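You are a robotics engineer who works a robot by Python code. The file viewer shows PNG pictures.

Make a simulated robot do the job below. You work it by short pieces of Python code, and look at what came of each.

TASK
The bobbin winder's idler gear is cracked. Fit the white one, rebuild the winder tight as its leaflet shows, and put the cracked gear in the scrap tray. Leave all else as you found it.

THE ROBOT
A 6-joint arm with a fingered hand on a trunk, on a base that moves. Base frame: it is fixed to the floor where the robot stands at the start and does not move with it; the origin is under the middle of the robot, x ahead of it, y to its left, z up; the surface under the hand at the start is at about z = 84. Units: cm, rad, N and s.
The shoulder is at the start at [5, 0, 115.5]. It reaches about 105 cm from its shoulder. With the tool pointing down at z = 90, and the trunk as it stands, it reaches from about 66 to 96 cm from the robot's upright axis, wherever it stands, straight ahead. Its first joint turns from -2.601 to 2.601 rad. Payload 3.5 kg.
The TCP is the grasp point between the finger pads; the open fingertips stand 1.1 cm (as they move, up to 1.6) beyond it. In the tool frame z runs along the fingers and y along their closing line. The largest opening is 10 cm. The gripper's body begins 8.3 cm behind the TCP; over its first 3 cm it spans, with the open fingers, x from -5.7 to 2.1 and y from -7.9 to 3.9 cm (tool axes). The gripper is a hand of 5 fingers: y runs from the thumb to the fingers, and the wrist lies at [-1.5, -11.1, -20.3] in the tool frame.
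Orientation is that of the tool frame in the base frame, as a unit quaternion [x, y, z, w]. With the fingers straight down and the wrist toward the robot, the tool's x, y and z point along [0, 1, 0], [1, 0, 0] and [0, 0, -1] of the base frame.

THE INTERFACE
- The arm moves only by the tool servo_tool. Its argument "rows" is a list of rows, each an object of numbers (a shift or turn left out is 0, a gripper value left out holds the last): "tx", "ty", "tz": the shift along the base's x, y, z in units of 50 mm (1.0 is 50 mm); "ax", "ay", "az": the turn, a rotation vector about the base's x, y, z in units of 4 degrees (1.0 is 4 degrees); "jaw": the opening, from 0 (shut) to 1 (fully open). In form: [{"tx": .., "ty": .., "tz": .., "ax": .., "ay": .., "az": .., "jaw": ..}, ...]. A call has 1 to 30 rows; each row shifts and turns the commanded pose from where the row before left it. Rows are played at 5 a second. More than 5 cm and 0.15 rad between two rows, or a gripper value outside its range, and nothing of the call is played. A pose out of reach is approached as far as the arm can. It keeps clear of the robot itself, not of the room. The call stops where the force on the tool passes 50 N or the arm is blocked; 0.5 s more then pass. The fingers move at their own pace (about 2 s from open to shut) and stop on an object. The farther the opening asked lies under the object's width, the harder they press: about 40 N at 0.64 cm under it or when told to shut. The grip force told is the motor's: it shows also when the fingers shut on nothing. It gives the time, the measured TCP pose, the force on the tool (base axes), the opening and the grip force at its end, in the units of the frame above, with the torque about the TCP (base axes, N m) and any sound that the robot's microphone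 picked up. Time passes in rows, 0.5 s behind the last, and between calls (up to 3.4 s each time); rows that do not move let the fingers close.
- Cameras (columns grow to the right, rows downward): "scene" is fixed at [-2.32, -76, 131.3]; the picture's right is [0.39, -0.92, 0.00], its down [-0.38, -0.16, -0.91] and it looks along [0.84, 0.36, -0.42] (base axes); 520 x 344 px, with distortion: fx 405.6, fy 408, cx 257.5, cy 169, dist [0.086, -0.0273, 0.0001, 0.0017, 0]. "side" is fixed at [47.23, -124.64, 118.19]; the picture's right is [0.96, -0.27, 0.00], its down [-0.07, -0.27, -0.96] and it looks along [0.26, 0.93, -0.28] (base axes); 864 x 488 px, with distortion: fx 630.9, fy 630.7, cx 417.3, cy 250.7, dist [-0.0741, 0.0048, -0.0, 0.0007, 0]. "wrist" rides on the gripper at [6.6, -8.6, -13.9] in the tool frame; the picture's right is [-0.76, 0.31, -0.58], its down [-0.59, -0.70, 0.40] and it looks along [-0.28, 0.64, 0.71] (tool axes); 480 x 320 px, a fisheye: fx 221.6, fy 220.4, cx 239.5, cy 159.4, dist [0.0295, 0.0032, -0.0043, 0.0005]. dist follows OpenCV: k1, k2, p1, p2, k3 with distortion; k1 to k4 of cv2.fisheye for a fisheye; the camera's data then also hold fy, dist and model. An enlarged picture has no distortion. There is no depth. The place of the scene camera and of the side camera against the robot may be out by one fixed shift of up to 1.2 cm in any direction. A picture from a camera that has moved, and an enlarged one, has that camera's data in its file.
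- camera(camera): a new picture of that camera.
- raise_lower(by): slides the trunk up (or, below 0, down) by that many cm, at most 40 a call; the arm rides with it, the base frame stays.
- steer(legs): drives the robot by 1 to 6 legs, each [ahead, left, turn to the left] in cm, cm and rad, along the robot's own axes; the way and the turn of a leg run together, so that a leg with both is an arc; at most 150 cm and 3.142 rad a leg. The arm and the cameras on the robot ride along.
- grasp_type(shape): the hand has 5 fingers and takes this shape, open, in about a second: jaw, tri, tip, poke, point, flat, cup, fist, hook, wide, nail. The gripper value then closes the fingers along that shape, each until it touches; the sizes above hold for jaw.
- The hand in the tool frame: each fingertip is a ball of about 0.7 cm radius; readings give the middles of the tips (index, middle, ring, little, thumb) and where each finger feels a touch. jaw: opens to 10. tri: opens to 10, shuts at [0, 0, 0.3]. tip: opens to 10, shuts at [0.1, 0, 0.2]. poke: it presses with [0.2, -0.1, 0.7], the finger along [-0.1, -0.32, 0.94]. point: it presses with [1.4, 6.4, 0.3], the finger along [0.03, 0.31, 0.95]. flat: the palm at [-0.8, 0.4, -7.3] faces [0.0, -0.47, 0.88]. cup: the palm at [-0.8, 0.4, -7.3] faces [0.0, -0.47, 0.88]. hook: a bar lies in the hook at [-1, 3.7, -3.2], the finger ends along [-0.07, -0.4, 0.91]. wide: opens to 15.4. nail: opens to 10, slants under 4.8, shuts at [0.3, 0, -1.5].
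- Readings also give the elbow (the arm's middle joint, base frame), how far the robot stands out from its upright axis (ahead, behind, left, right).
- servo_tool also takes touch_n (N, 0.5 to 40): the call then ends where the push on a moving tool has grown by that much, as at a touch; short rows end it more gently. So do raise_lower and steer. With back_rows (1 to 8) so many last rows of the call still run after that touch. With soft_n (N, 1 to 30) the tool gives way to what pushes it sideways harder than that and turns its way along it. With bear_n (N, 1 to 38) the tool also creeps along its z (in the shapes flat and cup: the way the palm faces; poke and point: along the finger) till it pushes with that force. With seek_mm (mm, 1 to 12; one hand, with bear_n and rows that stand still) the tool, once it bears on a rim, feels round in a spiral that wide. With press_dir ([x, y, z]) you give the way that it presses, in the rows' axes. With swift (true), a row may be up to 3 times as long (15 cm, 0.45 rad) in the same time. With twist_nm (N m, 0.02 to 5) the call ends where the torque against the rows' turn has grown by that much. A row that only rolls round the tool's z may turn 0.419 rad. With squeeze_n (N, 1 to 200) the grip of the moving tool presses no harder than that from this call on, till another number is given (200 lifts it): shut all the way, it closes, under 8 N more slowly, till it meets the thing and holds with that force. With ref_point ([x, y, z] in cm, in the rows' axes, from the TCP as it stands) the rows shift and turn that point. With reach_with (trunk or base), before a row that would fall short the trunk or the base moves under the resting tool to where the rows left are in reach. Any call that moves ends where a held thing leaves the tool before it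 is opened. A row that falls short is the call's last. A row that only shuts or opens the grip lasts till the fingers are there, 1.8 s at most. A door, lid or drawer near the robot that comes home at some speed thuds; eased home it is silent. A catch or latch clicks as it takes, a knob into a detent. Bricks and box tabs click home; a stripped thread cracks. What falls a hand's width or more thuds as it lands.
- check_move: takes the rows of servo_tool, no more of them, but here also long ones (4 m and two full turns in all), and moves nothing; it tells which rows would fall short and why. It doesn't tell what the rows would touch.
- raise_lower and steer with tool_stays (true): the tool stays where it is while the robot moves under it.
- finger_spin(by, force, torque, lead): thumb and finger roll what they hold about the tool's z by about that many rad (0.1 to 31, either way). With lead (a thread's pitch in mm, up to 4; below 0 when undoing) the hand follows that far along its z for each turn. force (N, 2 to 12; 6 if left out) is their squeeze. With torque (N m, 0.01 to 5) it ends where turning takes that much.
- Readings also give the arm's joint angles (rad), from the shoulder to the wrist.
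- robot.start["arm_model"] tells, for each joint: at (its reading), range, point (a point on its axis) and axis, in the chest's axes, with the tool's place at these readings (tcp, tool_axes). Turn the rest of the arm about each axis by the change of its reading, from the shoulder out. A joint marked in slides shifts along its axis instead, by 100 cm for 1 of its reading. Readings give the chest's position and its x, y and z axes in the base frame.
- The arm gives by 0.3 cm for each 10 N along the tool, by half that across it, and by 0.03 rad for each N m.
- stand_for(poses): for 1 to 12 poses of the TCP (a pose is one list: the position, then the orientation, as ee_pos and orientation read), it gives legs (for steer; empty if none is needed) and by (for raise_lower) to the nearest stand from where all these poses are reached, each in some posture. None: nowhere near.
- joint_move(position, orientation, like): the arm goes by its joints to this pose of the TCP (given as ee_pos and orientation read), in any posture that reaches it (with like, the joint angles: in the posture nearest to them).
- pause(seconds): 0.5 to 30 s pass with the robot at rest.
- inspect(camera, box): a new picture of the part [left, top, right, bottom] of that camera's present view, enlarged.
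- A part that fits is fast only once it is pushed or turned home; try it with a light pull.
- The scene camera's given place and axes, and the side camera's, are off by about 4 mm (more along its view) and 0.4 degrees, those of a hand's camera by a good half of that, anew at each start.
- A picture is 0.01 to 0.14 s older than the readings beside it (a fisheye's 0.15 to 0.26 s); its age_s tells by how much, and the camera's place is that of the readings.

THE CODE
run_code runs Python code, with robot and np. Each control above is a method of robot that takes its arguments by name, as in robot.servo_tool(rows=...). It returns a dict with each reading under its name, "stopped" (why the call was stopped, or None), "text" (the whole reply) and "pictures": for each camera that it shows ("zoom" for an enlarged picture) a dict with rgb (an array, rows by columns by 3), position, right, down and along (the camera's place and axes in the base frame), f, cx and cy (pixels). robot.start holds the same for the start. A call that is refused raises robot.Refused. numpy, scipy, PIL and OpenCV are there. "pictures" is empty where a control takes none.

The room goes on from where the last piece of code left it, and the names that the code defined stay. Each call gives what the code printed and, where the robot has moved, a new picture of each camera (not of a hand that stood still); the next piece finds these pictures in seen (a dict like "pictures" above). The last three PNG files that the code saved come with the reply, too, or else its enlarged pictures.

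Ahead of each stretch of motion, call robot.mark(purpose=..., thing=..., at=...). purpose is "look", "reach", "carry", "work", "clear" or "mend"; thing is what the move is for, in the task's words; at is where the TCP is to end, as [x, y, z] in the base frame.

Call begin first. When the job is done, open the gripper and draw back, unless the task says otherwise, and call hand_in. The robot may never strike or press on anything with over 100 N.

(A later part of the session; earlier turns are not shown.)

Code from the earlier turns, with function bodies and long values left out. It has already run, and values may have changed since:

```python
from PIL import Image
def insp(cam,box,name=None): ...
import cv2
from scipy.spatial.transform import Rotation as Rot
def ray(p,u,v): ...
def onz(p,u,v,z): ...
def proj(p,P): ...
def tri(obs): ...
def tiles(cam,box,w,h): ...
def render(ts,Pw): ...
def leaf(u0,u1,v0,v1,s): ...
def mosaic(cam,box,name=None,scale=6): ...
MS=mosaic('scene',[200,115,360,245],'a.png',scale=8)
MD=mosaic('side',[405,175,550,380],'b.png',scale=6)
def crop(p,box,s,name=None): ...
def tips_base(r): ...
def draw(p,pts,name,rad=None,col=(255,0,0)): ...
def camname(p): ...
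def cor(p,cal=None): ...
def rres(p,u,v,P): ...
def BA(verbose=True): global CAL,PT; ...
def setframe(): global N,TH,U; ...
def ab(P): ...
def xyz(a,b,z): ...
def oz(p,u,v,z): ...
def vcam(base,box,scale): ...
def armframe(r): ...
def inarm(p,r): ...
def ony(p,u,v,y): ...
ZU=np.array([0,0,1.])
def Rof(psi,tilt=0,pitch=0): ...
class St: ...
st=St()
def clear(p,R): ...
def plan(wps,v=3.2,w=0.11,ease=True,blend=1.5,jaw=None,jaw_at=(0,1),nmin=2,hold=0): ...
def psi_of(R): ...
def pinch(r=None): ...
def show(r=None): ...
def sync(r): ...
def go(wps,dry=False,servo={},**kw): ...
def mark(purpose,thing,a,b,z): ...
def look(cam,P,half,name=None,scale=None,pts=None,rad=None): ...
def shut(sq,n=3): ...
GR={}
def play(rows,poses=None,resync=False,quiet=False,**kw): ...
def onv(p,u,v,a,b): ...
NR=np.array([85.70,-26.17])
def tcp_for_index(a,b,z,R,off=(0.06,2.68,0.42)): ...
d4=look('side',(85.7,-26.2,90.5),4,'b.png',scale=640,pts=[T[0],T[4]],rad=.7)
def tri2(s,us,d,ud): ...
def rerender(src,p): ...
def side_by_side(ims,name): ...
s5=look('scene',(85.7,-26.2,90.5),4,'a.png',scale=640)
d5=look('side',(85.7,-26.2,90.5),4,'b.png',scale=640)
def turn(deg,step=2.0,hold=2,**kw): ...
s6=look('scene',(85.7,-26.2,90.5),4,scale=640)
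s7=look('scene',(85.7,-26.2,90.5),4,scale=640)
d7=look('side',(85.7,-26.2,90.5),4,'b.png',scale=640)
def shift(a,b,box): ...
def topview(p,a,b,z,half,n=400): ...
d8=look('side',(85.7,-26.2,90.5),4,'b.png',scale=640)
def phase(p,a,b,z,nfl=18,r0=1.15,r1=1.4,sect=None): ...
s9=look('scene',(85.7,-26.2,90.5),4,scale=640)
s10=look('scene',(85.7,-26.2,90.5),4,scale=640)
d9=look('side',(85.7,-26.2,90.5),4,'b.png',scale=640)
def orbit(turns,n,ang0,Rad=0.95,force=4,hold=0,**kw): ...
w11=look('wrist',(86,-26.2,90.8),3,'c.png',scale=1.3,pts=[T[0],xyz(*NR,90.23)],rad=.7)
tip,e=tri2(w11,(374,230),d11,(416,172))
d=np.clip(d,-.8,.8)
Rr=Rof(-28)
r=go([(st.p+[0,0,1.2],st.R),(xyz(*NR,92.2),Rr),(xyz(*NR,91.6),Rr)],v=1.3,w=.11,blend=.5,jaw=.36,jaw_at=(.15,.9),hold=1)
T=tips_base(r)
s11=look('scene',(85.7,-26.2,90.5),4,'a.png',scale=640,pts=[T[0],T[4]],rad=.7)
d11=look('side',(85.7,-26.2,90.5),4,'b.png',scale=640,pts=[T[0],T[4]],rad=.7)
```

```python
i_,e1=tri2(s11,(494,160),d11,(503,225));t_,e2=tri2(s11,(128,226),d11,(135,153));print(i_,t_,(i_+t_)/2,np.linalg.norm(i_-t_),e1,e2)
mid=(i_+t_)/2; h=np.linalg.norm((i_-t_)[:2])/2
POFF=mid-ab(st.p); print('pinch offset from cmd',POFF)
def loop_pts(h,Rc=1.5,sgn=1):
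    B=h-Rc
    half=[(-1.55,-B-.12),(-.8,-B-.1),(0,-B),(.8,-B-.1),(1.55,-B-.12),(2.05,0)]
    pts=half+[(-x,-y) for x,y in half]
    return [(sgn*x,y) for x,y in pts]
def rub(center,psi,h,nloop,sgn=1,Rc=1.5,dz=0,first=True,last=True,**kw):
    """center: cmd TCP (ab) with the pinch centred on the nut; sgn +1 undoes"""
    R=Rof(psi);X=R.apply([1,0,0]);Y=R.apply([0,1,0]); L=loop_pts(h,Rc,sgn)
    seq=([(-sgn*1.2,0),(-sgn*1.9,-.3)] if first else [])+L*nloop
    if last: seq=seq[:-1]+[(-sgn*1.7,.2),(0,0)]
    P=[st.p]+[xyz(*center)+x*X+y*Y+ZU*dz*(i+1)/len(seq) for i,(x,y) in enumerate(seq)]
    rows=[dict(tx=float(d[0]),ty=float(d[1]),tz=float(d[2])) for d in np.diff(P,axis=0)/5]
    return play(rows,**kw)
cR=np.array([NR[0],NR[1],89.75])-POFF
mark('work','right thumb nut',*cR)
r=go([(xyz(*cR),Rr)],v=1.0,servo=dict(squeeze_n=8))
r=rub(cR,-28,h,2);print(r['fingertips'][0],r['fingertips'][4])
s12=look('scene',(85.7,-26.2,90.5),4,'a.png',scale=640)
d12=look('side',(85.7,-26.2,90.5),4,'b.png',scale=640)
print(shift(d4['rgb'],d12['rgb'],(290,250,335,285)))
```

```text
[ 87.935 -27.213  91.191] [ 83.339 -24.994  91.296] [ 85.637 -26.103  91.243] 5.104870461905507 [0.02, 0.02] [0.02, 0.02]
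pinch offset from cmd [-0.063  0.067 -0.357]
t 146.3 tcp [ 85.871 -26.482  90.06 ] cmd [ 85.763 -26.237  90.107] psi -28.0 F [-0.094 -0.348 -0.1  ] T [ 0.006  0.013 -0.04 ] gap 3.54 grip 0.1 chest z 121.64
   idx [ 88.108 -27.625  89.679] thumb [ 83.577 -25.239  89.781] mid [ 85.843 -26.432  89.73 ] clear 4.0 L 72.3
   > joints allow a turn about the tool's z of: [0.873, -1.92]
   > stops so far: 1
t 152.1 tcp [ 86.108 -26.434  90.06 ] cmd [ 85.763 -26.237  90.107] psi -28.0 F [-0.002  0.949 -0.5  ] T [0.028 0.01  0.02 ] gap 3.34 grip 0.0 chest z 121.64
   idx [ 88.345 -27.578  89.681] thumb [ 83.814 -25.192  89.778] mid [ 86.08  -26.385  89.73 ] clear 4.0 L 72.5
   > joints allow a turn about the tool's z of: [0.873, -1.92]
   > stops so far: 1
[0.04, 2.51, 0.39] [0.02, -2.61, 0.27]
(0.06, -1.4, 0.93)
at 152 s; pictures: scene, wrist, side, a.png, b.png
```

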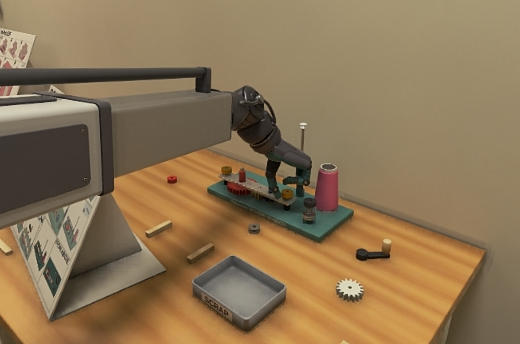

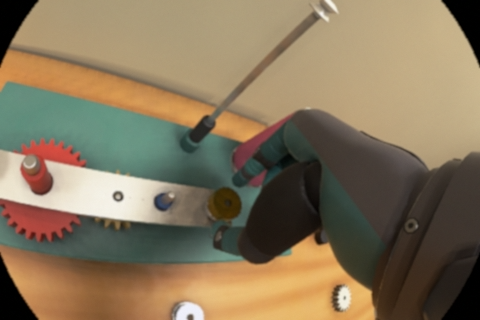

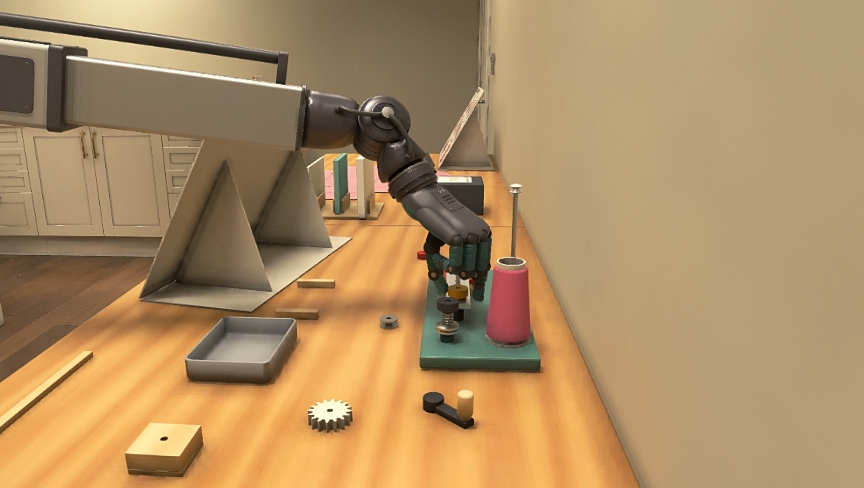

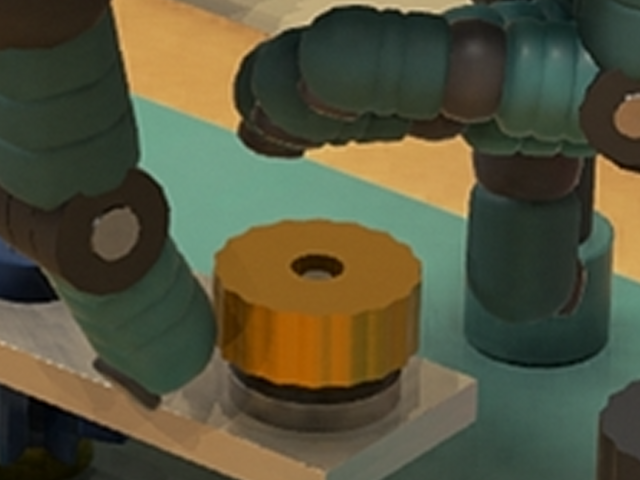

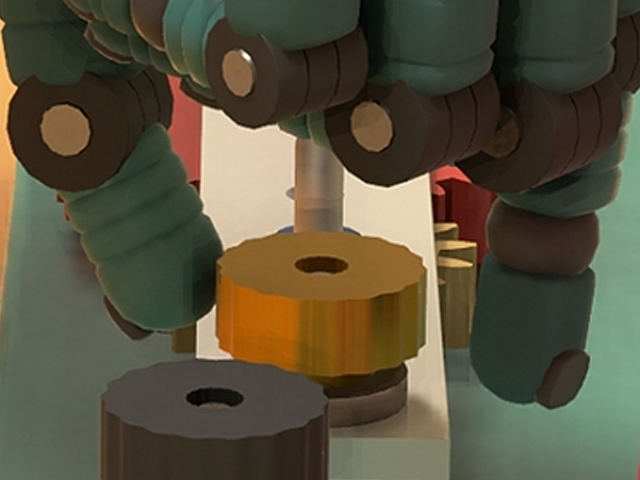

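```python
def rimprofile(p,a,b,z,a0,a1):
    th=np.radians(np.arange(a0,a1,.5)); rr=np.linspace(1.05,1.5,46)
    P=(a+rr[:,None]*np.cos(th))[...,None]*N+(b+rr[:,None]*np.sin(th))[...,None]*U+z*ZU
    im=render([cor(p)],P).astype(float)
    s=(im[...,0]-im[...,2])/(im.sum(-1)+30)   # brass-ness
    s=(s-s[-5:].mean(0))/(s[:5].mean(0)-s[-5:].mean(0)+1e-6)
    return th,1.05+np.clip(s,0,1).sum(0)*.01
def flute(p,a,b,z,a0,a1):
    th,rad=rimprofile(p,a,b,z,a0,a1)
    A=np.c_[np.ones_like(th),np.cos(th),np.sin(th),np.cos(18*th),np.sin(18*th)]
    c=np.linalg.lstsq(A,rad,rcond=None)[0]
    return round(float(np.degrees(np.arctan2(c[4],c[3]))/18%20),1),round(float(np.hypot(c[3],c[4])),3)
for nm,p in [('MS',MS),('s5',s5),('s6',s6),('s7',s7),('s9',s9),('s10',s10),('s11',s11),('s12',s12)]: print(nm,flute(p,*NR,90.22,25,85),end=' | ')
print()
for nm,p in [('MD',MD),('d5',d5),('d7',d7),('d8',d8),('d9',d9),('d11',d11),('d12',d12)]: print(nm,flute(p,*NR,90.22,50,130),end=' | ')
print()
MDr=rerender(MD,d4)
for nm,p in [('d4',d4),('d5',d5),('d7',d7),('d8',d8),('d9',d9),('d11',d11),('d12',d12)]: print(nm,shift(MDr,p['rgb'],(290,250,352,285)),shift(MDr,p['rgb'],(335,385,420,430)),end=' | ')
```

```text
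MS (0.7, 0.02) | s5 (1.0, 0.02) | s6 (1.1, 0.019) | s7 (2.1, 0.018) | s9 (15.2, 0.021) | s10 (17.6, 0.021) | s11 (14.6, 0.017) | s12 (16.0, 0.021) | 
MD (0.1, 0.014) | d5 (1.5, 0.034) | d7 (2.2, 0.038) | d8 (19.6, 0.029) | d9 (13.8, 0.012) | d11 (14.7, 0.015) | d12 (17.0, 0.018) | 
d4 (-0.13, -0.14, 0.98) (-0.29, -0.06, 0.96) | d5 (-0.05, -0.9, 0.97) (-0.94, -0.27, 0.94) | d7 (0.01, -0.94, 0.97) (-0.02, -0.63, 0.95) | d8 (0.1, -1.11, 0.97) (0.02, -0.79, 0.95) | d9 (0.18, -1.67, 0.93) (0.29, -1.25, 0.92) | d11 (-0.0, -1.76, 0.93) (0.85, -1.88, 0.95) | d12 (-0.07, -1.78, 0.93) (0.82, -1.98, 0.95) |
at 152 s; pictures: none, as the robot has not moved
```

```python
cR=np.array([85.68,-26.17,90.07])
mark('work','right thumb nut',*cR)
rows,_=plan([(xyz(*cR),Rof(-30))],v=1,nmin=1,ease=False)
rows[0]['jaw']=0.
r=play(rows+[dict(tx=0.)]*5,squeeze_n=14);print(r['fingertips'][0],r['fingertips'][4])
def nutstate(tag=''):
    d=look('side',(85.7,-26.2,90.5),4,scale=640); s=look('scene',(85.7,-26.2,90.5),4,scale=640)
    print(tag,'phase',flute(d,*NR,90.22,55,125),flute(s,*NR,90.22,30,85),'rise px',shift(MDr,d['rgb'],(290,250,352,285))); return s,d
SS=[nutstate()]
for k in range(3):
    r=turn(9,step=3,hold=2,twist_nm=.5);print(r['fingertips'][0],r['fingertips'][4]); SS.append(nutstate())
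b=(slice(200,440),slice(180,460))
Image.fromarray(np.vstack([np.hstack([s[k]['rgb'][b] for s in SS]) for k in (0,1)])).save('a.png')
```

```text
t 153.8 tcp [ 85.954 -26.444  89.95 ] cmd [ 85.68 -26.17  90.07] psi -30.1 F [-1.547 -1.047 -0.1  ] T [0.013 0.025 0.   ] gap 1.75 grip 14.1 chest z 121.64
   idx [ 87.167 -27.066  89.636] thumb [ 84.286 -25.674  89.652] mid [ 85.726 -26.37   89.644] clear 3.7 L 72.7
   > mean force: [-0.41, 0.08, 0.04]
   > touch: [[0.07, 0.96, 0.25], -, -, -, [0.02, -1.37, 0.21]]
   > joints allow a turn about the tool's z of: [0.873, -1.92]
   > stops so far: 1
[0.07, 1.36, 0.32] [-0.17, -1.83, 0.29]
 phase (17.4, 0.022) (16.1, 0.018) rise px (-0.03, -1.95, 0.92)
t 154.9 tcp [ 85.89  -26.476  90.01 ] cmd [ 85.68 -26.17  90.07] psi -21.5 F [-1.419 -1.743  1.6  ] T [-0.032  0.032 -0.03 ] gap 1.64 grip 14.3 chest z 121.64
   idx [ 87.308 -26.757  89.688] thumb [ 84.177 -25.566  89.627] mid [ 85.743 -26.162  89.657] clear 4.6 L 71.7
   > mean force: [-0.82, -0.13, 1.27]
   > touch: [[0.21, 1.05, 0.28], -, -, -, [0.2, -1.4, 0.31]]
   > joints allow a turn about the tool's z of: [1.047, -1.92]
   > stops so far: 1
[0.26, 1.42, 0.33] [0.22, -1.93, 0.37]
 phase (18.5, 0.025) (17.5, 0.021) rise px (-0.02, -1.97, 0.92)
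t 156.0 tcp [ 85.745 -26.388  89.9  ] cmd [ 85.68 -26.17  90.07] psi -12.1 F [ 1.237 -1.483  0.6  ] T [ 0.009  0.003 -0.06 ] gap 1.72 grip 13.9 chest z 121.64
   idx [ 87.245 -26.506  89.585] thumb [ 84.    -25.801  89.621] mid [ 85.622 -26.153  89.603] clear 5.8 L 70.9
   > mean force: [0.5, -1.81, 1.19]
   > touch: [[0.11, 1.18, 0.35], -, -, -, [0.15, -1.33, 0.27]]
   > joints allow a turn about the tool's z of: [1.222, -1.745]
   > stops so far: 1
[0.2, 1.49, 0.32] [0.21, -1.83, 0.27]
 phase (4.7, 0.031) (7.5, 0.018) rise px (-0.08, -2.11, 0.91)
t 157.1 tcp [ 85.745 -26.388  89.91 ] cmd [ 85.68 -26.17  90.07] psi -3.2 F [1.643 0.447 0.9  ] T [ 0.016  0.016 -0.06 ] gap 1.72 grip 13.8 chest z 121.64
   idx [ 87.244 -26.273  89.59 ] thumb [ 83.915 -26.158  89.577] mid [ 85.579 -26.215  89.584] clear 7.0 L 70.6
   > mean force: [2.58, 0.5, 1.01]
   > touch: [[0.13, 1.11, 0.23], -, -, -, [0.22, -1.28, 0.19]]
   > joints allow a turn about the tool's z of: [1.396, -1.571]
   > stops so far: 1
[0.2, 1.49, 0.32] [0.13, -1.84, 0.33]
 phase (18.4, 0.026) (3.6, 0.018) rise px (0.05, -2.24, 0.91)
at 157 s; pictures: scene, wrist, side, a.png
```

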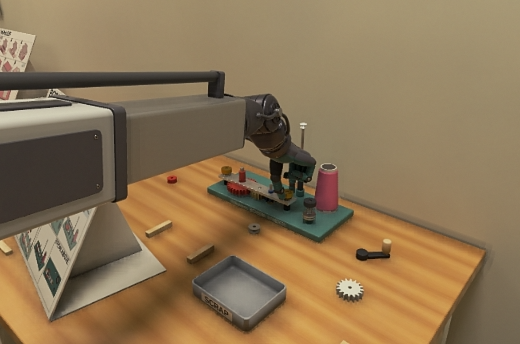

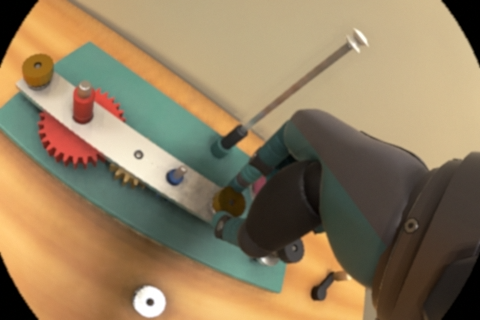

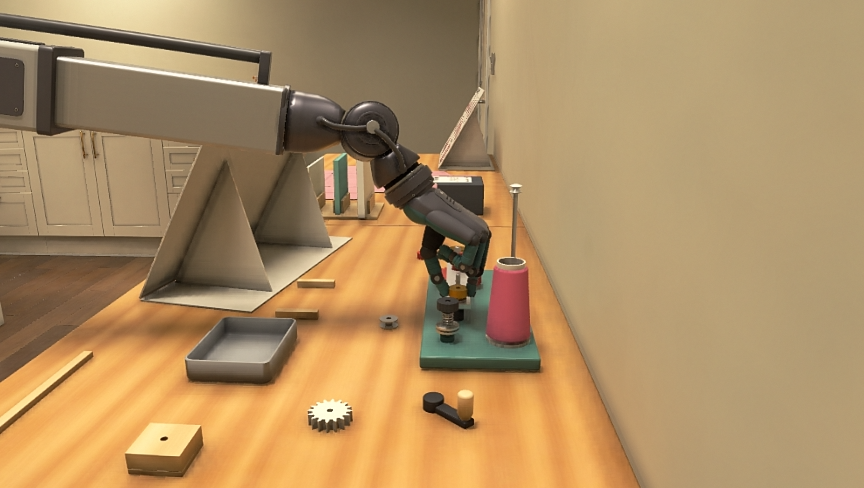

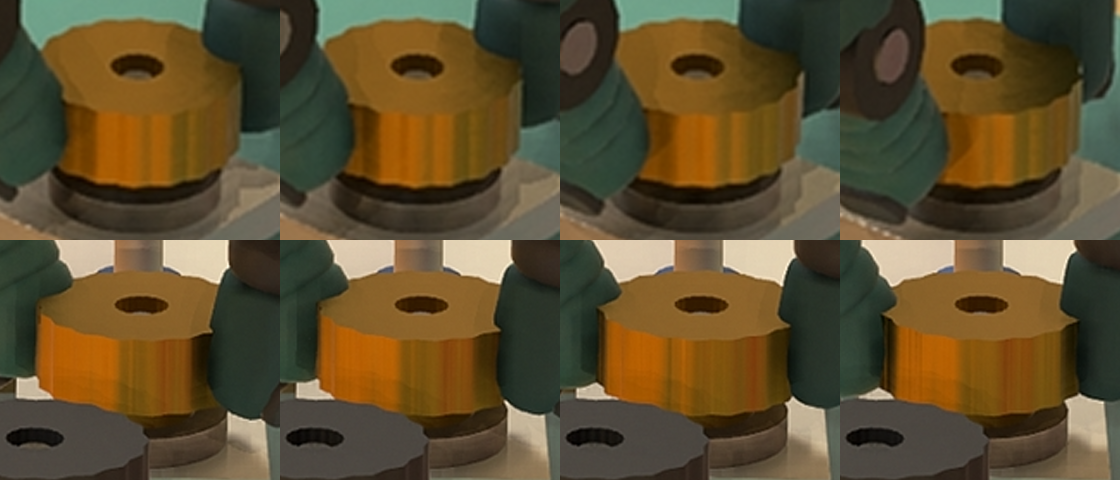

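```python
r=turn(24,step=6,hold=3,twist_nm=.5);print(r['fingertips'][0],r['fingertips'][4]); a_=nutstate()
r=turn(21,step=6,hold=3,twist_nm=.5);print(r['fingertips'][0],r['fingertips'][4]); b_=nutstate()
print(shift(MDr,b_[1]['rgb'],(335,385,420,430)))
Image.fromarray(b_[1]['rgb']).save('a.png')
```

```text
t 158.6 tcp [ 85.792 -26.372  89.92 ] cmd [ 85.68 -26.17  90.07] psi 20.7 F [1.641 1.395 0.4  ] T [ 0.032 -0.032 -0.09 ] gap 1.74 grip 14.5 chest z 121.64
   idx [ 87.115 -25.658  89.6  ] thumb [ 84.025 -26.9    89.59 ] mid [ 85.57  -26.279  89.595] clear 10.3 L 71.2
   > mean force: [2.08, 1.3, 0.36]
   > touch: [[0.24, 1.13, 0.28], -, -, -, [0.23, -1.29, 0.29]]
   > joints allow a turn about the tool's z of: [1.745, -1.047]
   > stops so far: 1
[0.2, 1.49, 0.32] [0.13, -1.84, 0.33]
 phase (0.9, 0.037) (3.7, 0.025) rise px (-0.1, -2.62, 0.89)
t 160.1 tcp [ 85.776 -26.324  90.03 ] cmd [ 85.68 -26.17  90.07] psi 41.8 F [1.953 2.977 2.3  ] T [ 0.022 -0.035 -0.04 ] gap 1.75 grip 13.6 chest z 121.64
   idx [ 86.754 -25.181  89.717] thumb [ 84.319 -27.454  89.692] mid [ 85.537 -26.317  89.704] clear 12.6 L 73.3
   > mean force: [1.89, 1.39, 2.53]
   > touch: [[0.15, 1.15, 0.28], -, -, -, [0.11, -1.31, 0.24]]
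   > joints allow a turn about the tool's z of: [2.094, -0.698]
   > stops so far: 1
[0.2, 1.49, 0.32] [0.13, -1.84, 0.33]
 phase (2.4, 0.017) (9.3, 0.012) rise px (-0.02, -2.99, 0.88)
(2.31, -2.68, 0.91)
at 160 s; pictures: scene, wrist, side, a.png
```

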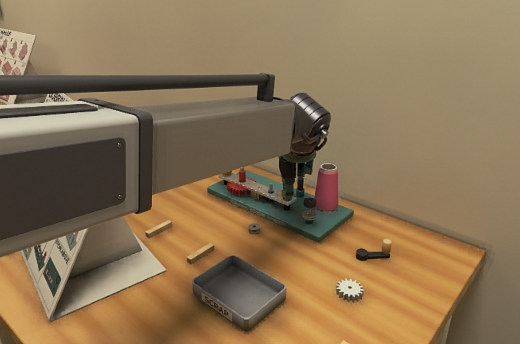

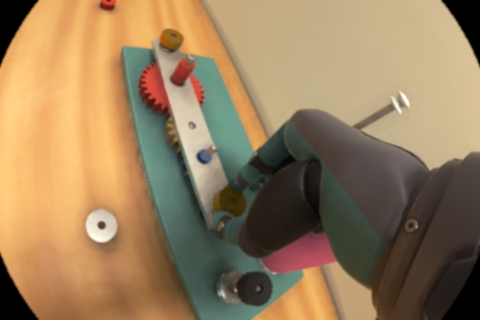

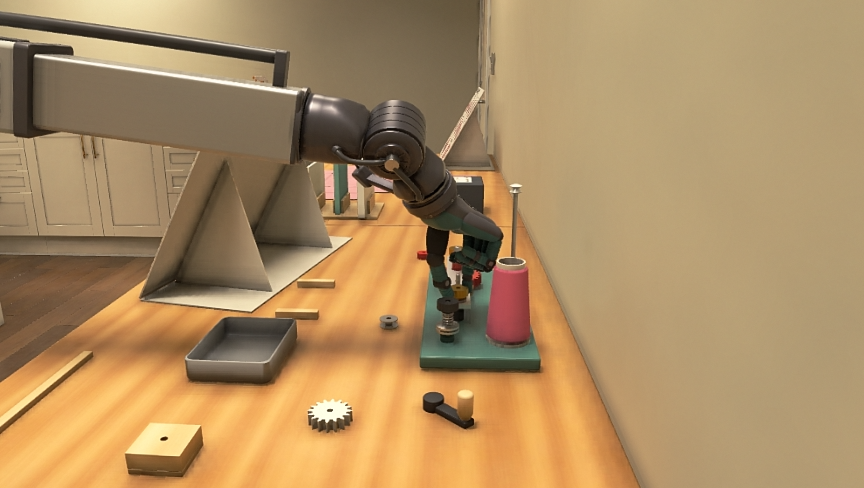

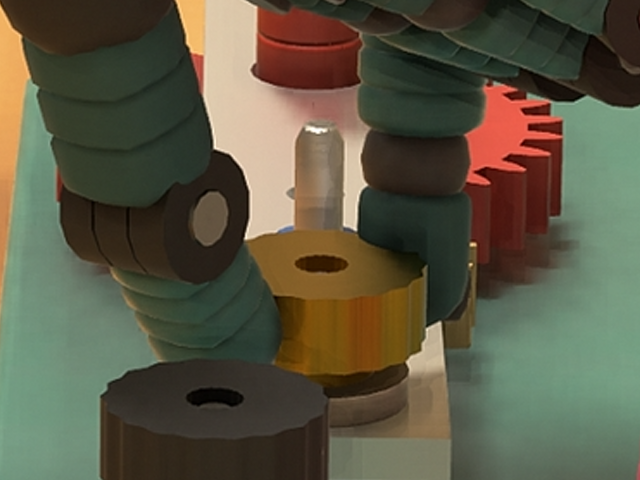

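```python
def roll(deg,step): 
    n=int(np.ceil(abs(deg)/step-1e-6)); return [dict(az=float(deg/n/4)) for _ in range(n)]
def brief(r):
    f=r['fingertips']; print('t %.1f psi %.0f F'%(r['time'],psi_of(Rot.from_quat(r['orientation']))),ab(r['force']).round(1),'Tz',r['wrist_torque'][2],'gap',r['finger_gap'],'grip',r['grip_force'],'idx',f[0],'th',f[4],'z',r['ee_pos'][2],[l for l in r['text'].split('\n') if l.startswith(('heard','stopped'))])
def stroke(p0,p1,sq=12,jo=.36,dz=0,**kw):
    r=play([dict(jaw=jo)]+roll(p0-psi_of(st.R),21)+([dict(tz=dz/5)] if dz else []),quiet=True)
    r=play([dict(jaw=0.)]+roll(p1-p0,14),squeeze_n=sq,quiet=True,**kw); brief(r); return r
for k in range(3):
    r=stroke(-38,45,dz=.02)
    if r['stopped']: break
b_=nutstate()
print(shift(MDr,b_[1]['rgb'],(335,385,420,430)))
Image.fromarray(b_[1]['rgb']).save('a.png')
```

```text
t 165.8 psi 45 F [1.9 0.4 0.1] Tz -0.02 gap 2.58 grip 11.8 idx [0.03, 1.59, 0.29] th [0.06, -1.72, 0.16] z 89.93 []
t 171.5 psi 45 F [ 2.5 -0.6  0.1] Tz -0.04 gap 2.19 grip 12.3 idx [0.02, 1.72, 0.31] th [0.0, -1.71, 0.31] z 90.03 []
t 176.9 psi 45 F [ 1.2  0.5 -1.4] Tz -0.03 gap 2.42 grip 12.4 idx [0.08, 1.85, 0.37] th [0.01, -1.58, 0.2] z 89.99 []
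 phase (7.1, 0.034) (13.1, 0.026) rise px (0.13, -8.0, 0.86)
(2.59, -3.91, 0.9)
at 177 s; pictures: scene, wrist, side, a.png
```

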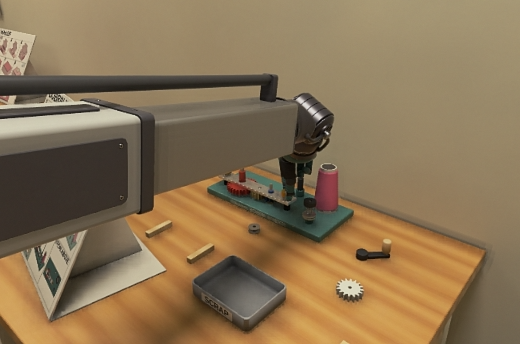

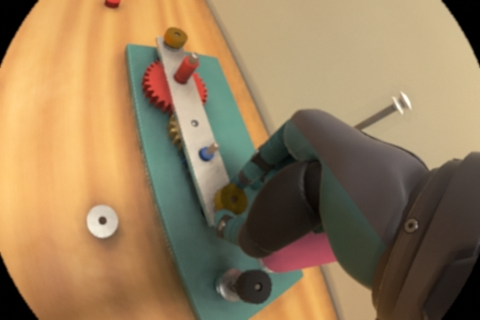

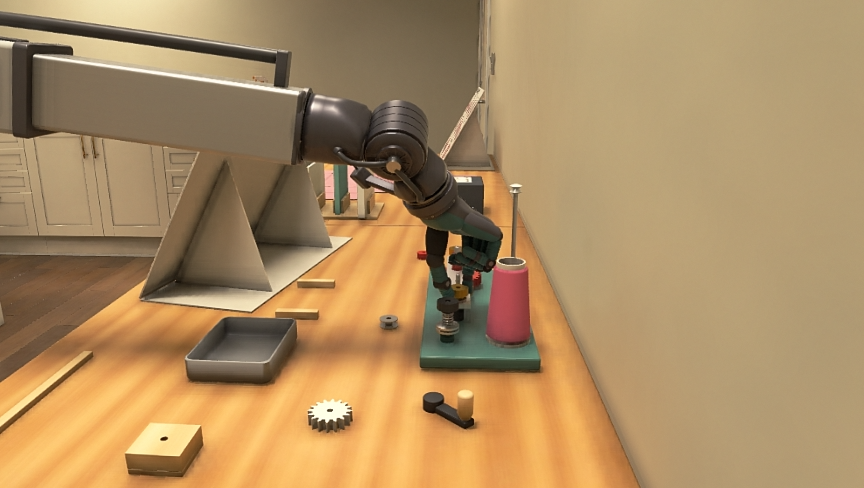

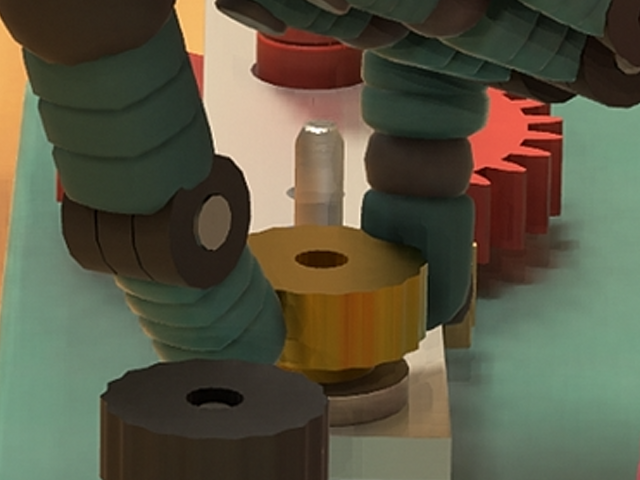

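```python
def shift(a,b,box,mx=8,up=8,dn=8):
    A=cv2.cvtColor(np.asarray(a).astype(np.uint8),cv2.COLOR_RGB2GRAY).astype(np.float32);B=cv2.cvtColor(np.asarray(b).astype(np.uint8),cv2.COLOR_RGB2GRAY).astype(np.float32)
    x0,y0,x1,y1=box
    t=A[y0:y1,x0:x1]; s=B[y0-up:y1+dn,x0-mx:x1+mx]
    c=cv2.matchTemplate(s,t,cv2.TM_CCOEFF_NORMED); _,m,_,(i,j)=cv2.minMaxLoc(c)
    def sub(a,b,c_): return .5*(a-c_)/(a-2*b+c_)
    dx=i-mx+(sub(c[j,i-1],c[j,i],c[j,i+1]) if 0<i<c.shape[1]-1 else 0); dy=j-up+(sub(c[j-1,i],c[j,i],c[j+1,i]) if 0<j<c.shape[0]-1 else 0)
    return round(float(dx),2),round(float(dy),2),round(m,2)
TPL=b_[1]['rgb']; TP0=shift(MDr,TPL,(290,250,352,285),up=20)[1]; print(TP0)
def riseR(name=None):
    d=look('side',(85.7,-26.2,90.5),4,name,scale=640); dx,dy,m=shift(TPL,d['rgb'],(288,243,354,277),up=130,dn=15)
    print('rise cm %.3f'%(-(dy+TP0)/75),'dx',dx,'match',m); return -(dy+TP0)/75
r=play([dict(jaw=.36)]+roll(-28-psi_of(st.R),21),quiet=True); brief(r)
f=r['fingertips']; h=(f[0][1]-f[4][1])/2; ym=(f[0][1]+f[4][1])/2
cR=ab(xyz(85.7,-26.17,90.17)-Rof(-28).apply([0,ym,0])); print(h,ym,cR)
r=rub(cR,-28,h,2,Rc=1.3,dz=.05,quiet=True);brief(r)
riseR('a.png')
```

```text
-7.94
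t 179.4 psi -28 F [-0.3  0.9  0.2] Tz 0.02 gap 3.62 grip 0.0 idx [0.04, 2.55, 0.4] th [-0.05, -2.56, 0.32] z 89.98 []
2.5549999999999997 -0.0050000000000001155 [ 85.704 -26.172  90.17 ]
t 185.5 psi -28 F [0.2 0.6 0.1] Tz -0.01 gap 3.82 grip 0.1 idx [0.02, 2.36, 0.36] th [-0.05, -2.56, 0.32] z 90.26 []
rise cm 0.160 dx 0.08 match 0.98
at 186 s; pictures: scene, wrist, side, a.png
```

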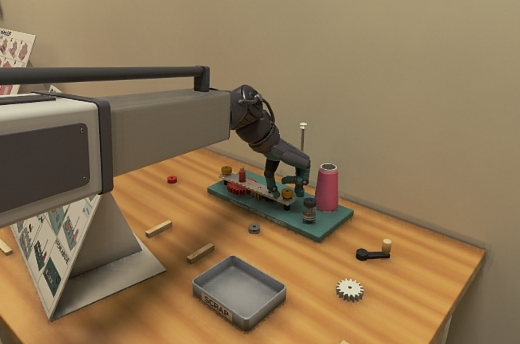

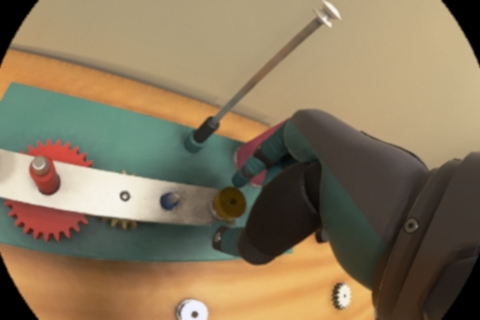

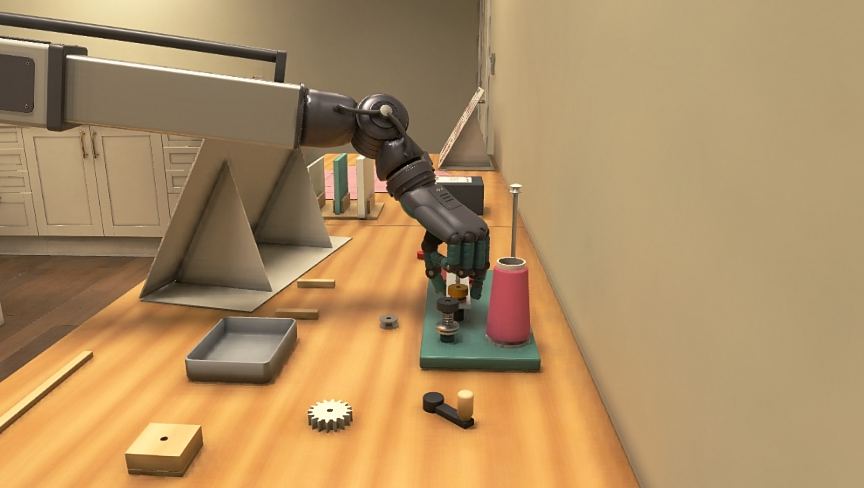

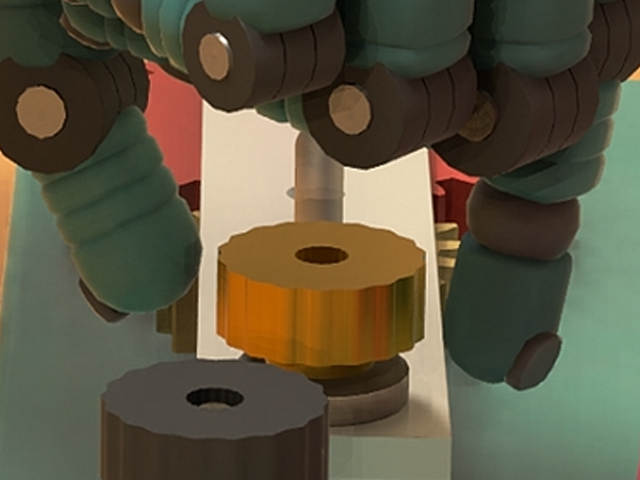

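```python
def loop_pts(h,Rc=1.25,sgn=1):
    half=[(-1.45,Rc-.38-h),(-.72,Rc-.1-h),(0,Rc-h),(.72,Rc-.1-h),(1.45,Rc-.38-h),(2.15,Rc-.1-h),(2.15,h-Rc+.1)]
    pts=half+[(-x,-y) for x,y in half]
    return [(sgn*x,y) for x,y in pts]
def rub(center,psi,h,nloop,sgn=1,Rc=1.25,dz=0,first=True,last=True,R=None,**kw):
    Rp=Rof(psi);X=Rp.apply([1,0,0]);Y=Rp.apply([0,1,0]); L=loop_pts(h,Rc,sgn)
    seq=([(-sgn*1.5,0),(-sgn*2.15,-(h-Rc))] if first else [])+L*nloop
    if last: seq=seq[:-2]+[(-sgn*2.0,.6),(0,0)]
    P=[st.p]+[xyz(*center)+x*X+y*Y+ZU*dz*(i+1)/len(seq) for i,(x,y) in enumerate(seq)]
    rows=[dict(tx=float(d[0]),ty=float(d[1]),tz=float(d[2])) for d in np.diff(P,axis=0)/5]
    return play(rows,**kw)
h=2.52; rise=.16
for k in range(2):
    cR[2]=90.05+rise
    r=rub(cR,-28,h,2,Rc=1.25,dz=.1,first=(k==0),last=(k==1),quiet=True);brief(r)
    rise=riseR('a.png')
    if r['stopped']: break
```

```text
t 192.1 psi -28 F [-0.4  0.1  0.1] Tz -0.01 gap 3.81 grip 0.0 idx [-0.04, 2.43, 0.42] th [-0.05, -2.56, 0.32] z 90.15 []
rise cm 0.234 dx 5.63 match 0.56
t 198.2 psi -28 F [-0.2 -0.2  0.4] Tz -0.04 gap 3.6 grip 0.0 idx [-0.04, 2.43, 0.42] th [0.11, -2.41, 0.23] z 90.02 []
rise cm 0.298 dx 0.24 match 0.98
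at 198 s; pictures: scene, wrist, side, a.png
```

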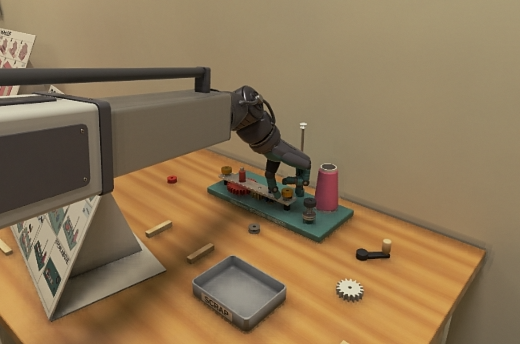

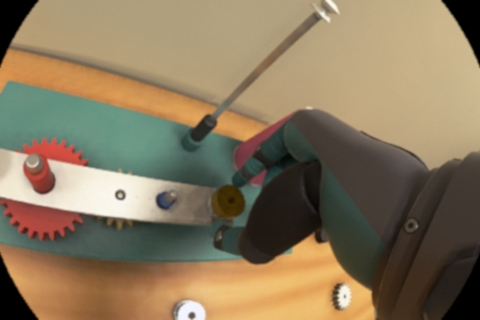

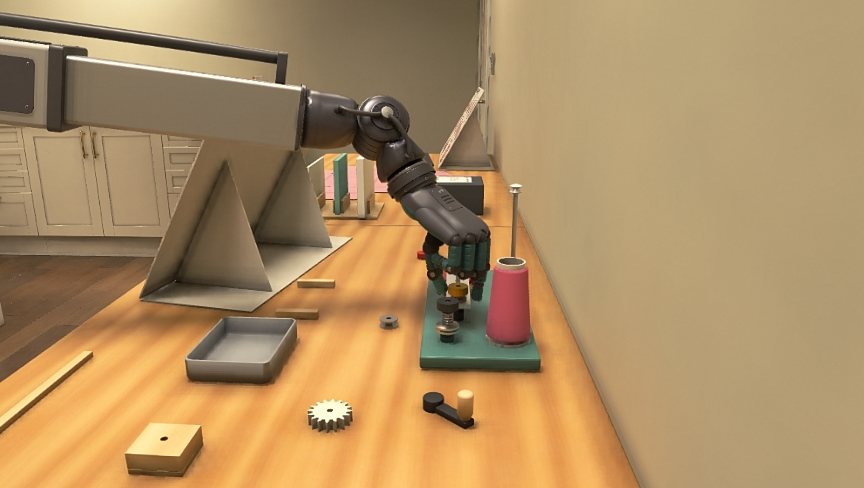

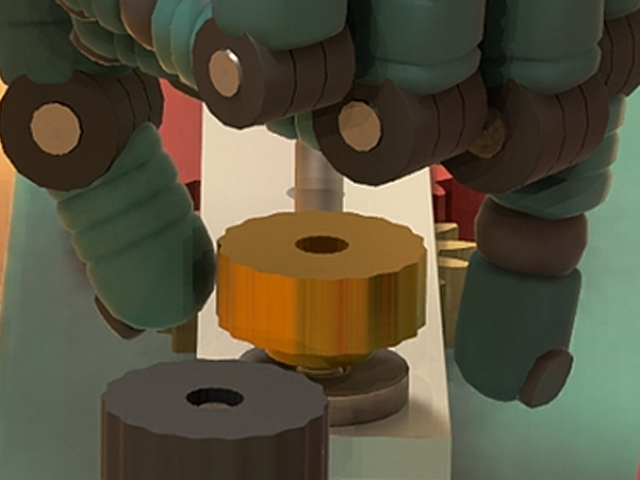

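```python
show()
def riseR2(name=None):
    s=look('scene',(85.7,-26.2,90.5),4,name,scale=640); dx,dy,m=shift(TPS,s['rgb'],(284,228,350,264),up=110,dn=40)
    v=RS0-dy/72.5; print('rise(scene) %.3f'%v,'dx',dx,'match',m); return v
sR=look('scene',(85.7,-26.2,90.5),4,'b.png',scale=640); TPS=sR['rgb']; RS0=rise
for k in range(4):
    cR[2]=90.35+rise
    r=rub(cR,-28,2.48,2,Rc=1.2,dz=.07,first=(k==0),last=(k==3),quiet=True);brief(r)
    v=riseR2(); rise=v if abs(v-rise-.08)<.08 else rise+.07
    if r['stopped']: break
rise=riseR('a.png')
```

```text
t 198.2 tcp [ 85.849 -26.353  90.02 ] cmd [ 85.704 -26.172  90.384] psi -28.2 F [-0.158 -0.159  0.4  ] T [-0.013 -0.025 -0.04 ] gap 3.6 grip 0.0 chest z 121.68
   idx [ 87.971 -27.538  89.6  ] thumb [ 83.778 -25.115  89.79 ] mid [ 85.874 -26.327  89.695] clear 3.9 L 72.5
   > joints allow a turn about the tool's z of: [0.873, -1.92]
   > stops so far: 1
t 204.7 psi -28 F [-0.4 -0.1 -0.7] Tz -0.02 gap 3.29 grip 0.0 idx [-0.04, 2.43, 0.42] th [0.02, -2.59, 0.25] z 90.27 []
rise(scene) 0.356 dx -0.13 match 0.84
t 210.7 psi -28 F [ 0.1 -0.6  0.1] Tz -0.01 gap 3.3 grip 0.0 idx [-0.04, 2.43, 0.42] th [0.02, -2.59, 0.25] z 90.26 []
rise(scene) 0.401 dx 1.33 match 0.99
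t 216.7 psi -28 F [-0.3  1.2  0.6] Tz -0.01 gap 3.27 grip 0.0 idx [-0.04, 2.43, 0.42] th [0.0, -2.52, 0.29] z 90.19 []
rise(scene) 0.397 dx 1.32 match 0.97
t 222.8 psi -28 F [ 0.7  0.2 -0.5] Tz 0.04 gap 2.9 grip 0.0 idx [0.11, 2.53, 0.41] th [0.0, -2.52, 0.29] z 90.32 []
rise(scene) 0.398 dx 2.0 match 0.99
rise cm 0.386 dx 3.26 match 0.99
at 223 s; pictures: scene, wrist, side, b.png, a.png
```

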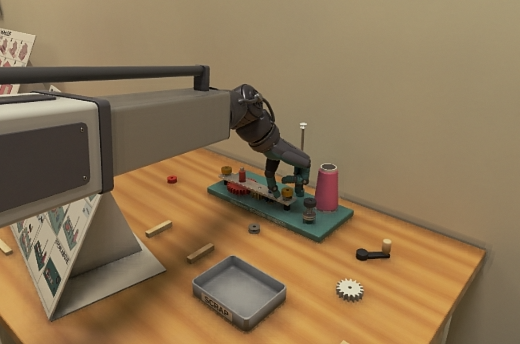

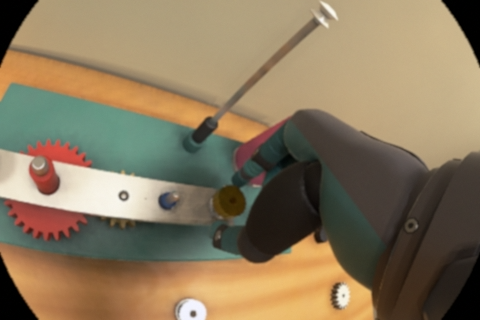

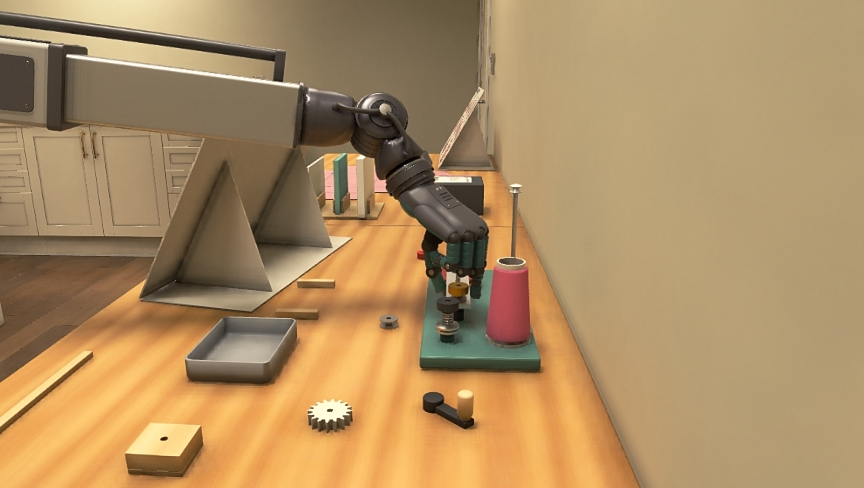

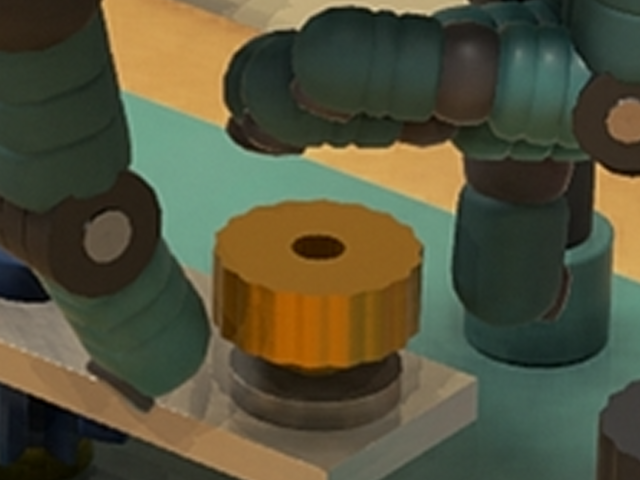

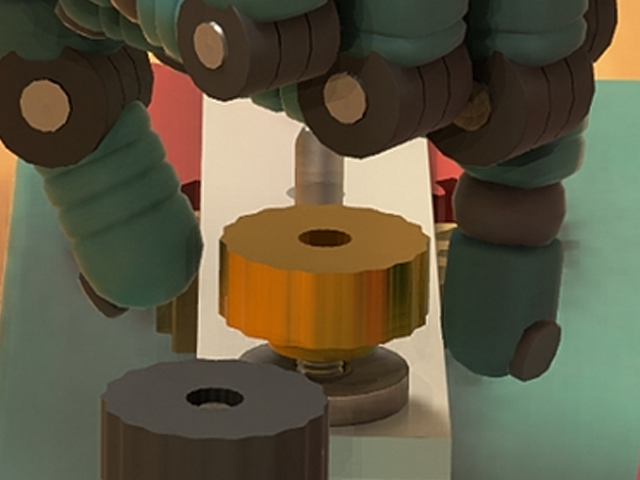

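```python
_play=play
def play(rows,**kw):
    out=[];err={}
    for row in rows:
        o=dict(row)
        for k in ('tx','ty','tz','ax','ay','az'):
            if k in row:
                v=row[k]+err.get(k,0); o[k]=round(v,2); err[k]=v-o[k]
        out.append(o)
    return _play(out,**kw)
sR=look('scene',(85.7,-26.2,90.5),4,scale=640); dR=look('side',(85.7,-26.2,90.5),4,scale=640)
st.p[2]=90.33
print(ab(st.p),ab(st.r['ee_pos']))
mark('reach','right thumb nut',85.7,-26.17,90.45)
r=play([dict(tz=.02,jaw=0.)]+[dict(tx=0.)]*6,squeeze_n=9)
GR['nutR']=dict(r=st.r,p=st.p.copy(),R=st.R)
mark('carry','right thumb nut',70.5,-37.5,85.4)
r=go([(st.p+[0,0,2.2],st.R)],v=.45,servo=dict(touch_n=6))
sA=look('scene',(85.7,-26.2,90.8),4,'a.png',scale=640); dA=look('side',(85.7,-26.2,90.8),4,'b.png',scale=640)
```

```text
[ 85.704 -26.172  90.33 ] [ 85.672 -26.328  90.32 ]
t 227.1 tcp [ 85.719 -26.344  90.36 ] cmd [ 85.704 -26.172  90.43 ] psi -28.2 F [ 1.144 -2.148  0.7  ] T [ 0.022 -0.003 -0.03 ] gap 1.86 grip 9.0 chest z 121.72
   idx [ 87.094 -26.912  90.05 ] thumb [ 84.097 -25.517  90.01 ] mid [ 85.596 -26.215  90.03 ] clear 3.9 L 72.2
   > mean force: [0.77, -0.91, 0.21]
   > touch: [[0.0, 1.07, 0.36], -, -, -, [0.08, -1.34, 0.35]]
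   > joints allow a turn about the tool's z of: [0.873, -1.92]
   > stops so far: 1
t 228.7 tcp [ 85.827 -26.255  92.56 ] cmd [ 85.704 -26.172  92.63 ] psi -28.1 F [ 0.443 -0.062 -0.6  ] T [0.009 0.003 0.01 ] gap 1.8 grip 9.2 chest z 121.72
   idx [ 87.202 -26.82   92.249] thumb [ 84.064 -25.394  92.272] mid [ 85.633 -26.107  92.26 ] clear 3.9 L 72.1
   > touch: [[0.02, 0.93, 0.28], -, -, -, [0.13, -1.4, 0.27]]
   > joints allow a turn about the tool's z of: [0.873, -1.92]
   > stops so far: 1
at 229 s; pictures: scene, wrist, side, a.png, b.png
```

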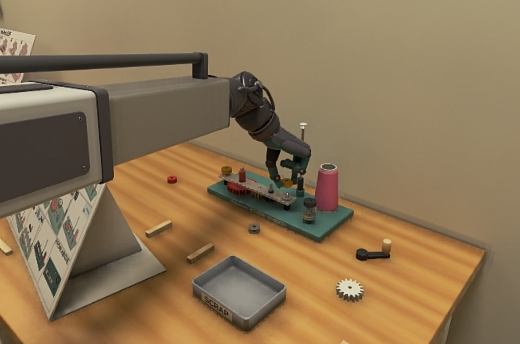

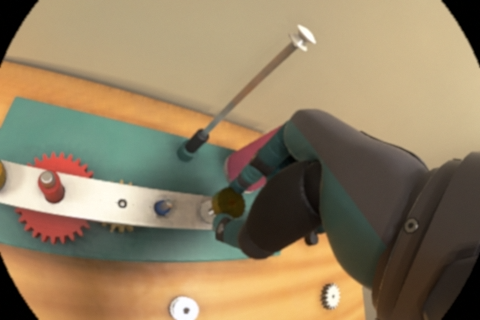

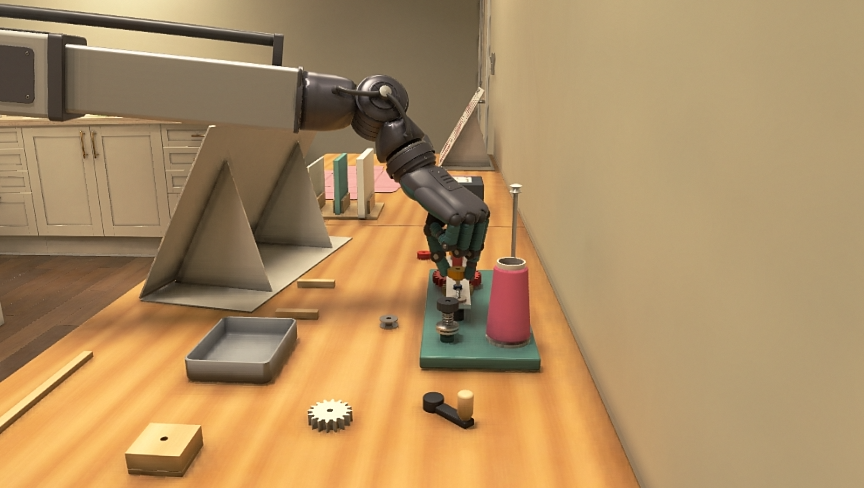

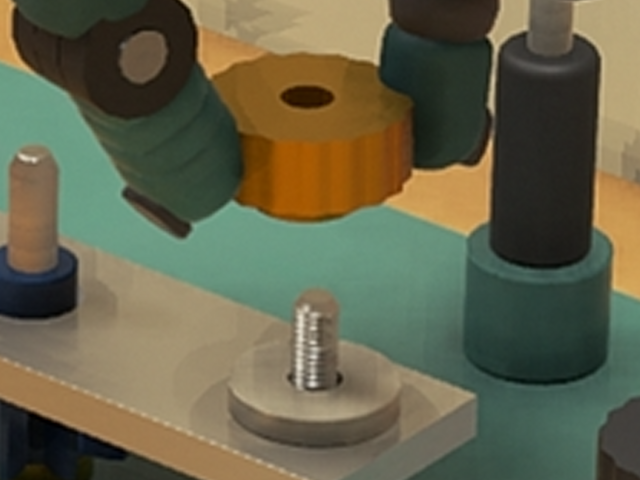

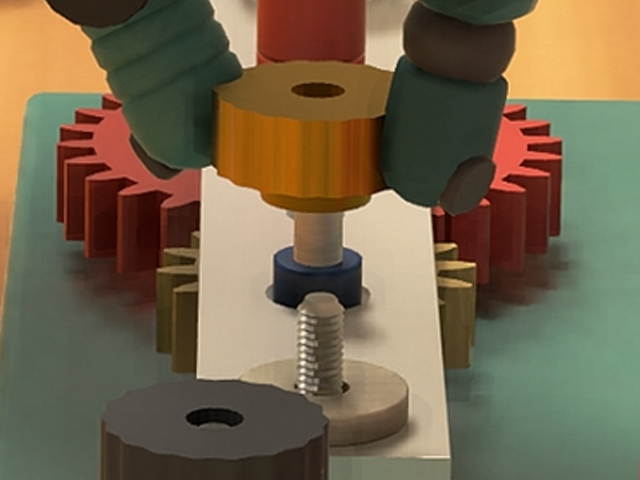

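```python
print('studR top',tri2(sA,(316,295),dA,(321,299)),'nut top',tri2(sA,(307,96),dA,(318,90)),'washer top',tri2(sA,(315,379),dA,(322,387)))
r=go([(xyz(84,-26.7,93.6),Rof(-26)),(xyz(72,-36.5,91),Rof(-5)),(xyz(70.55,-37.55,88.5),Rof(0)),(xyz(70.55,-37.55,86.1),Rof(0))],v=2.8,blend=2)
r=go([(xyz(70.55,-37.55,85.1),Rof(0))],v=.2,ease=False,servo=dict(touch_n=2.5))
dA2=look('side',(70.5,-37.5,85.3),4,'b.png',scale=560)
```

```text
studR top (array([ 85.715, -26.142,  90.043]), [0.01, 0.01]) nut top (array([ 85.637, -25.963,  92.772]), [0.03, 0.03]) washer top (array([ 85.744, -26.147,  88.851]), [0.01, 0.01])
t 231.3 tcp [ 70.566 -37.977  86.05 ] cmd [ 70.538 -37.547  86.08 ] psi -0.6 F [-0.57   0.125 -0.5  ] T [0.047 0.016 0.02 ] gap 1.7 grip 9.2 chest z 121.72
   idx [ 71.968 -37.874  85.784] thumb [ 68.598 -37.896  85.703] mid [ 70.283 -37.885  85.744] clear 13.7 L 55.3
   > touch: [[-0.04, 1.02, 0.32], -, -, -, [0.22, -1.39, 0.26]]
   > joints allow a turn about the tool's z of: [2.793, -2.967]
   > stops so far: 1
t 233.0 tcp [ 70.468 -37.747  85.3  ] cmd [ 70.538 -37.547  85.3  ] psi -0.2 F [-0.316 -0.001 -0.3  ] T [ 0.019  0.006 -0.01 ] gap 1.77 grip 9.3 chest z 121.72
   idx [ 71.869 -37.634  85.035] thumb [ 68.519 -37.721  84.933] mid [ 70.194 -37.677  84.984] clear 13.7 L 55.4
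   > touch: [[0.02, 1.03, 0.3], -, -, -, [0.16, -1.43, 0.33]]
   > joints allow a turn about the tool's z of: [2.793, -2.967]
   > stops so far: 1
   > stopped in row 5: the force on the tool changed by as much as was asked; the commanded pose now lies on the row's line, as far along as the tool got
at 233 s; pictures: scene, wrist, side, b.png
```

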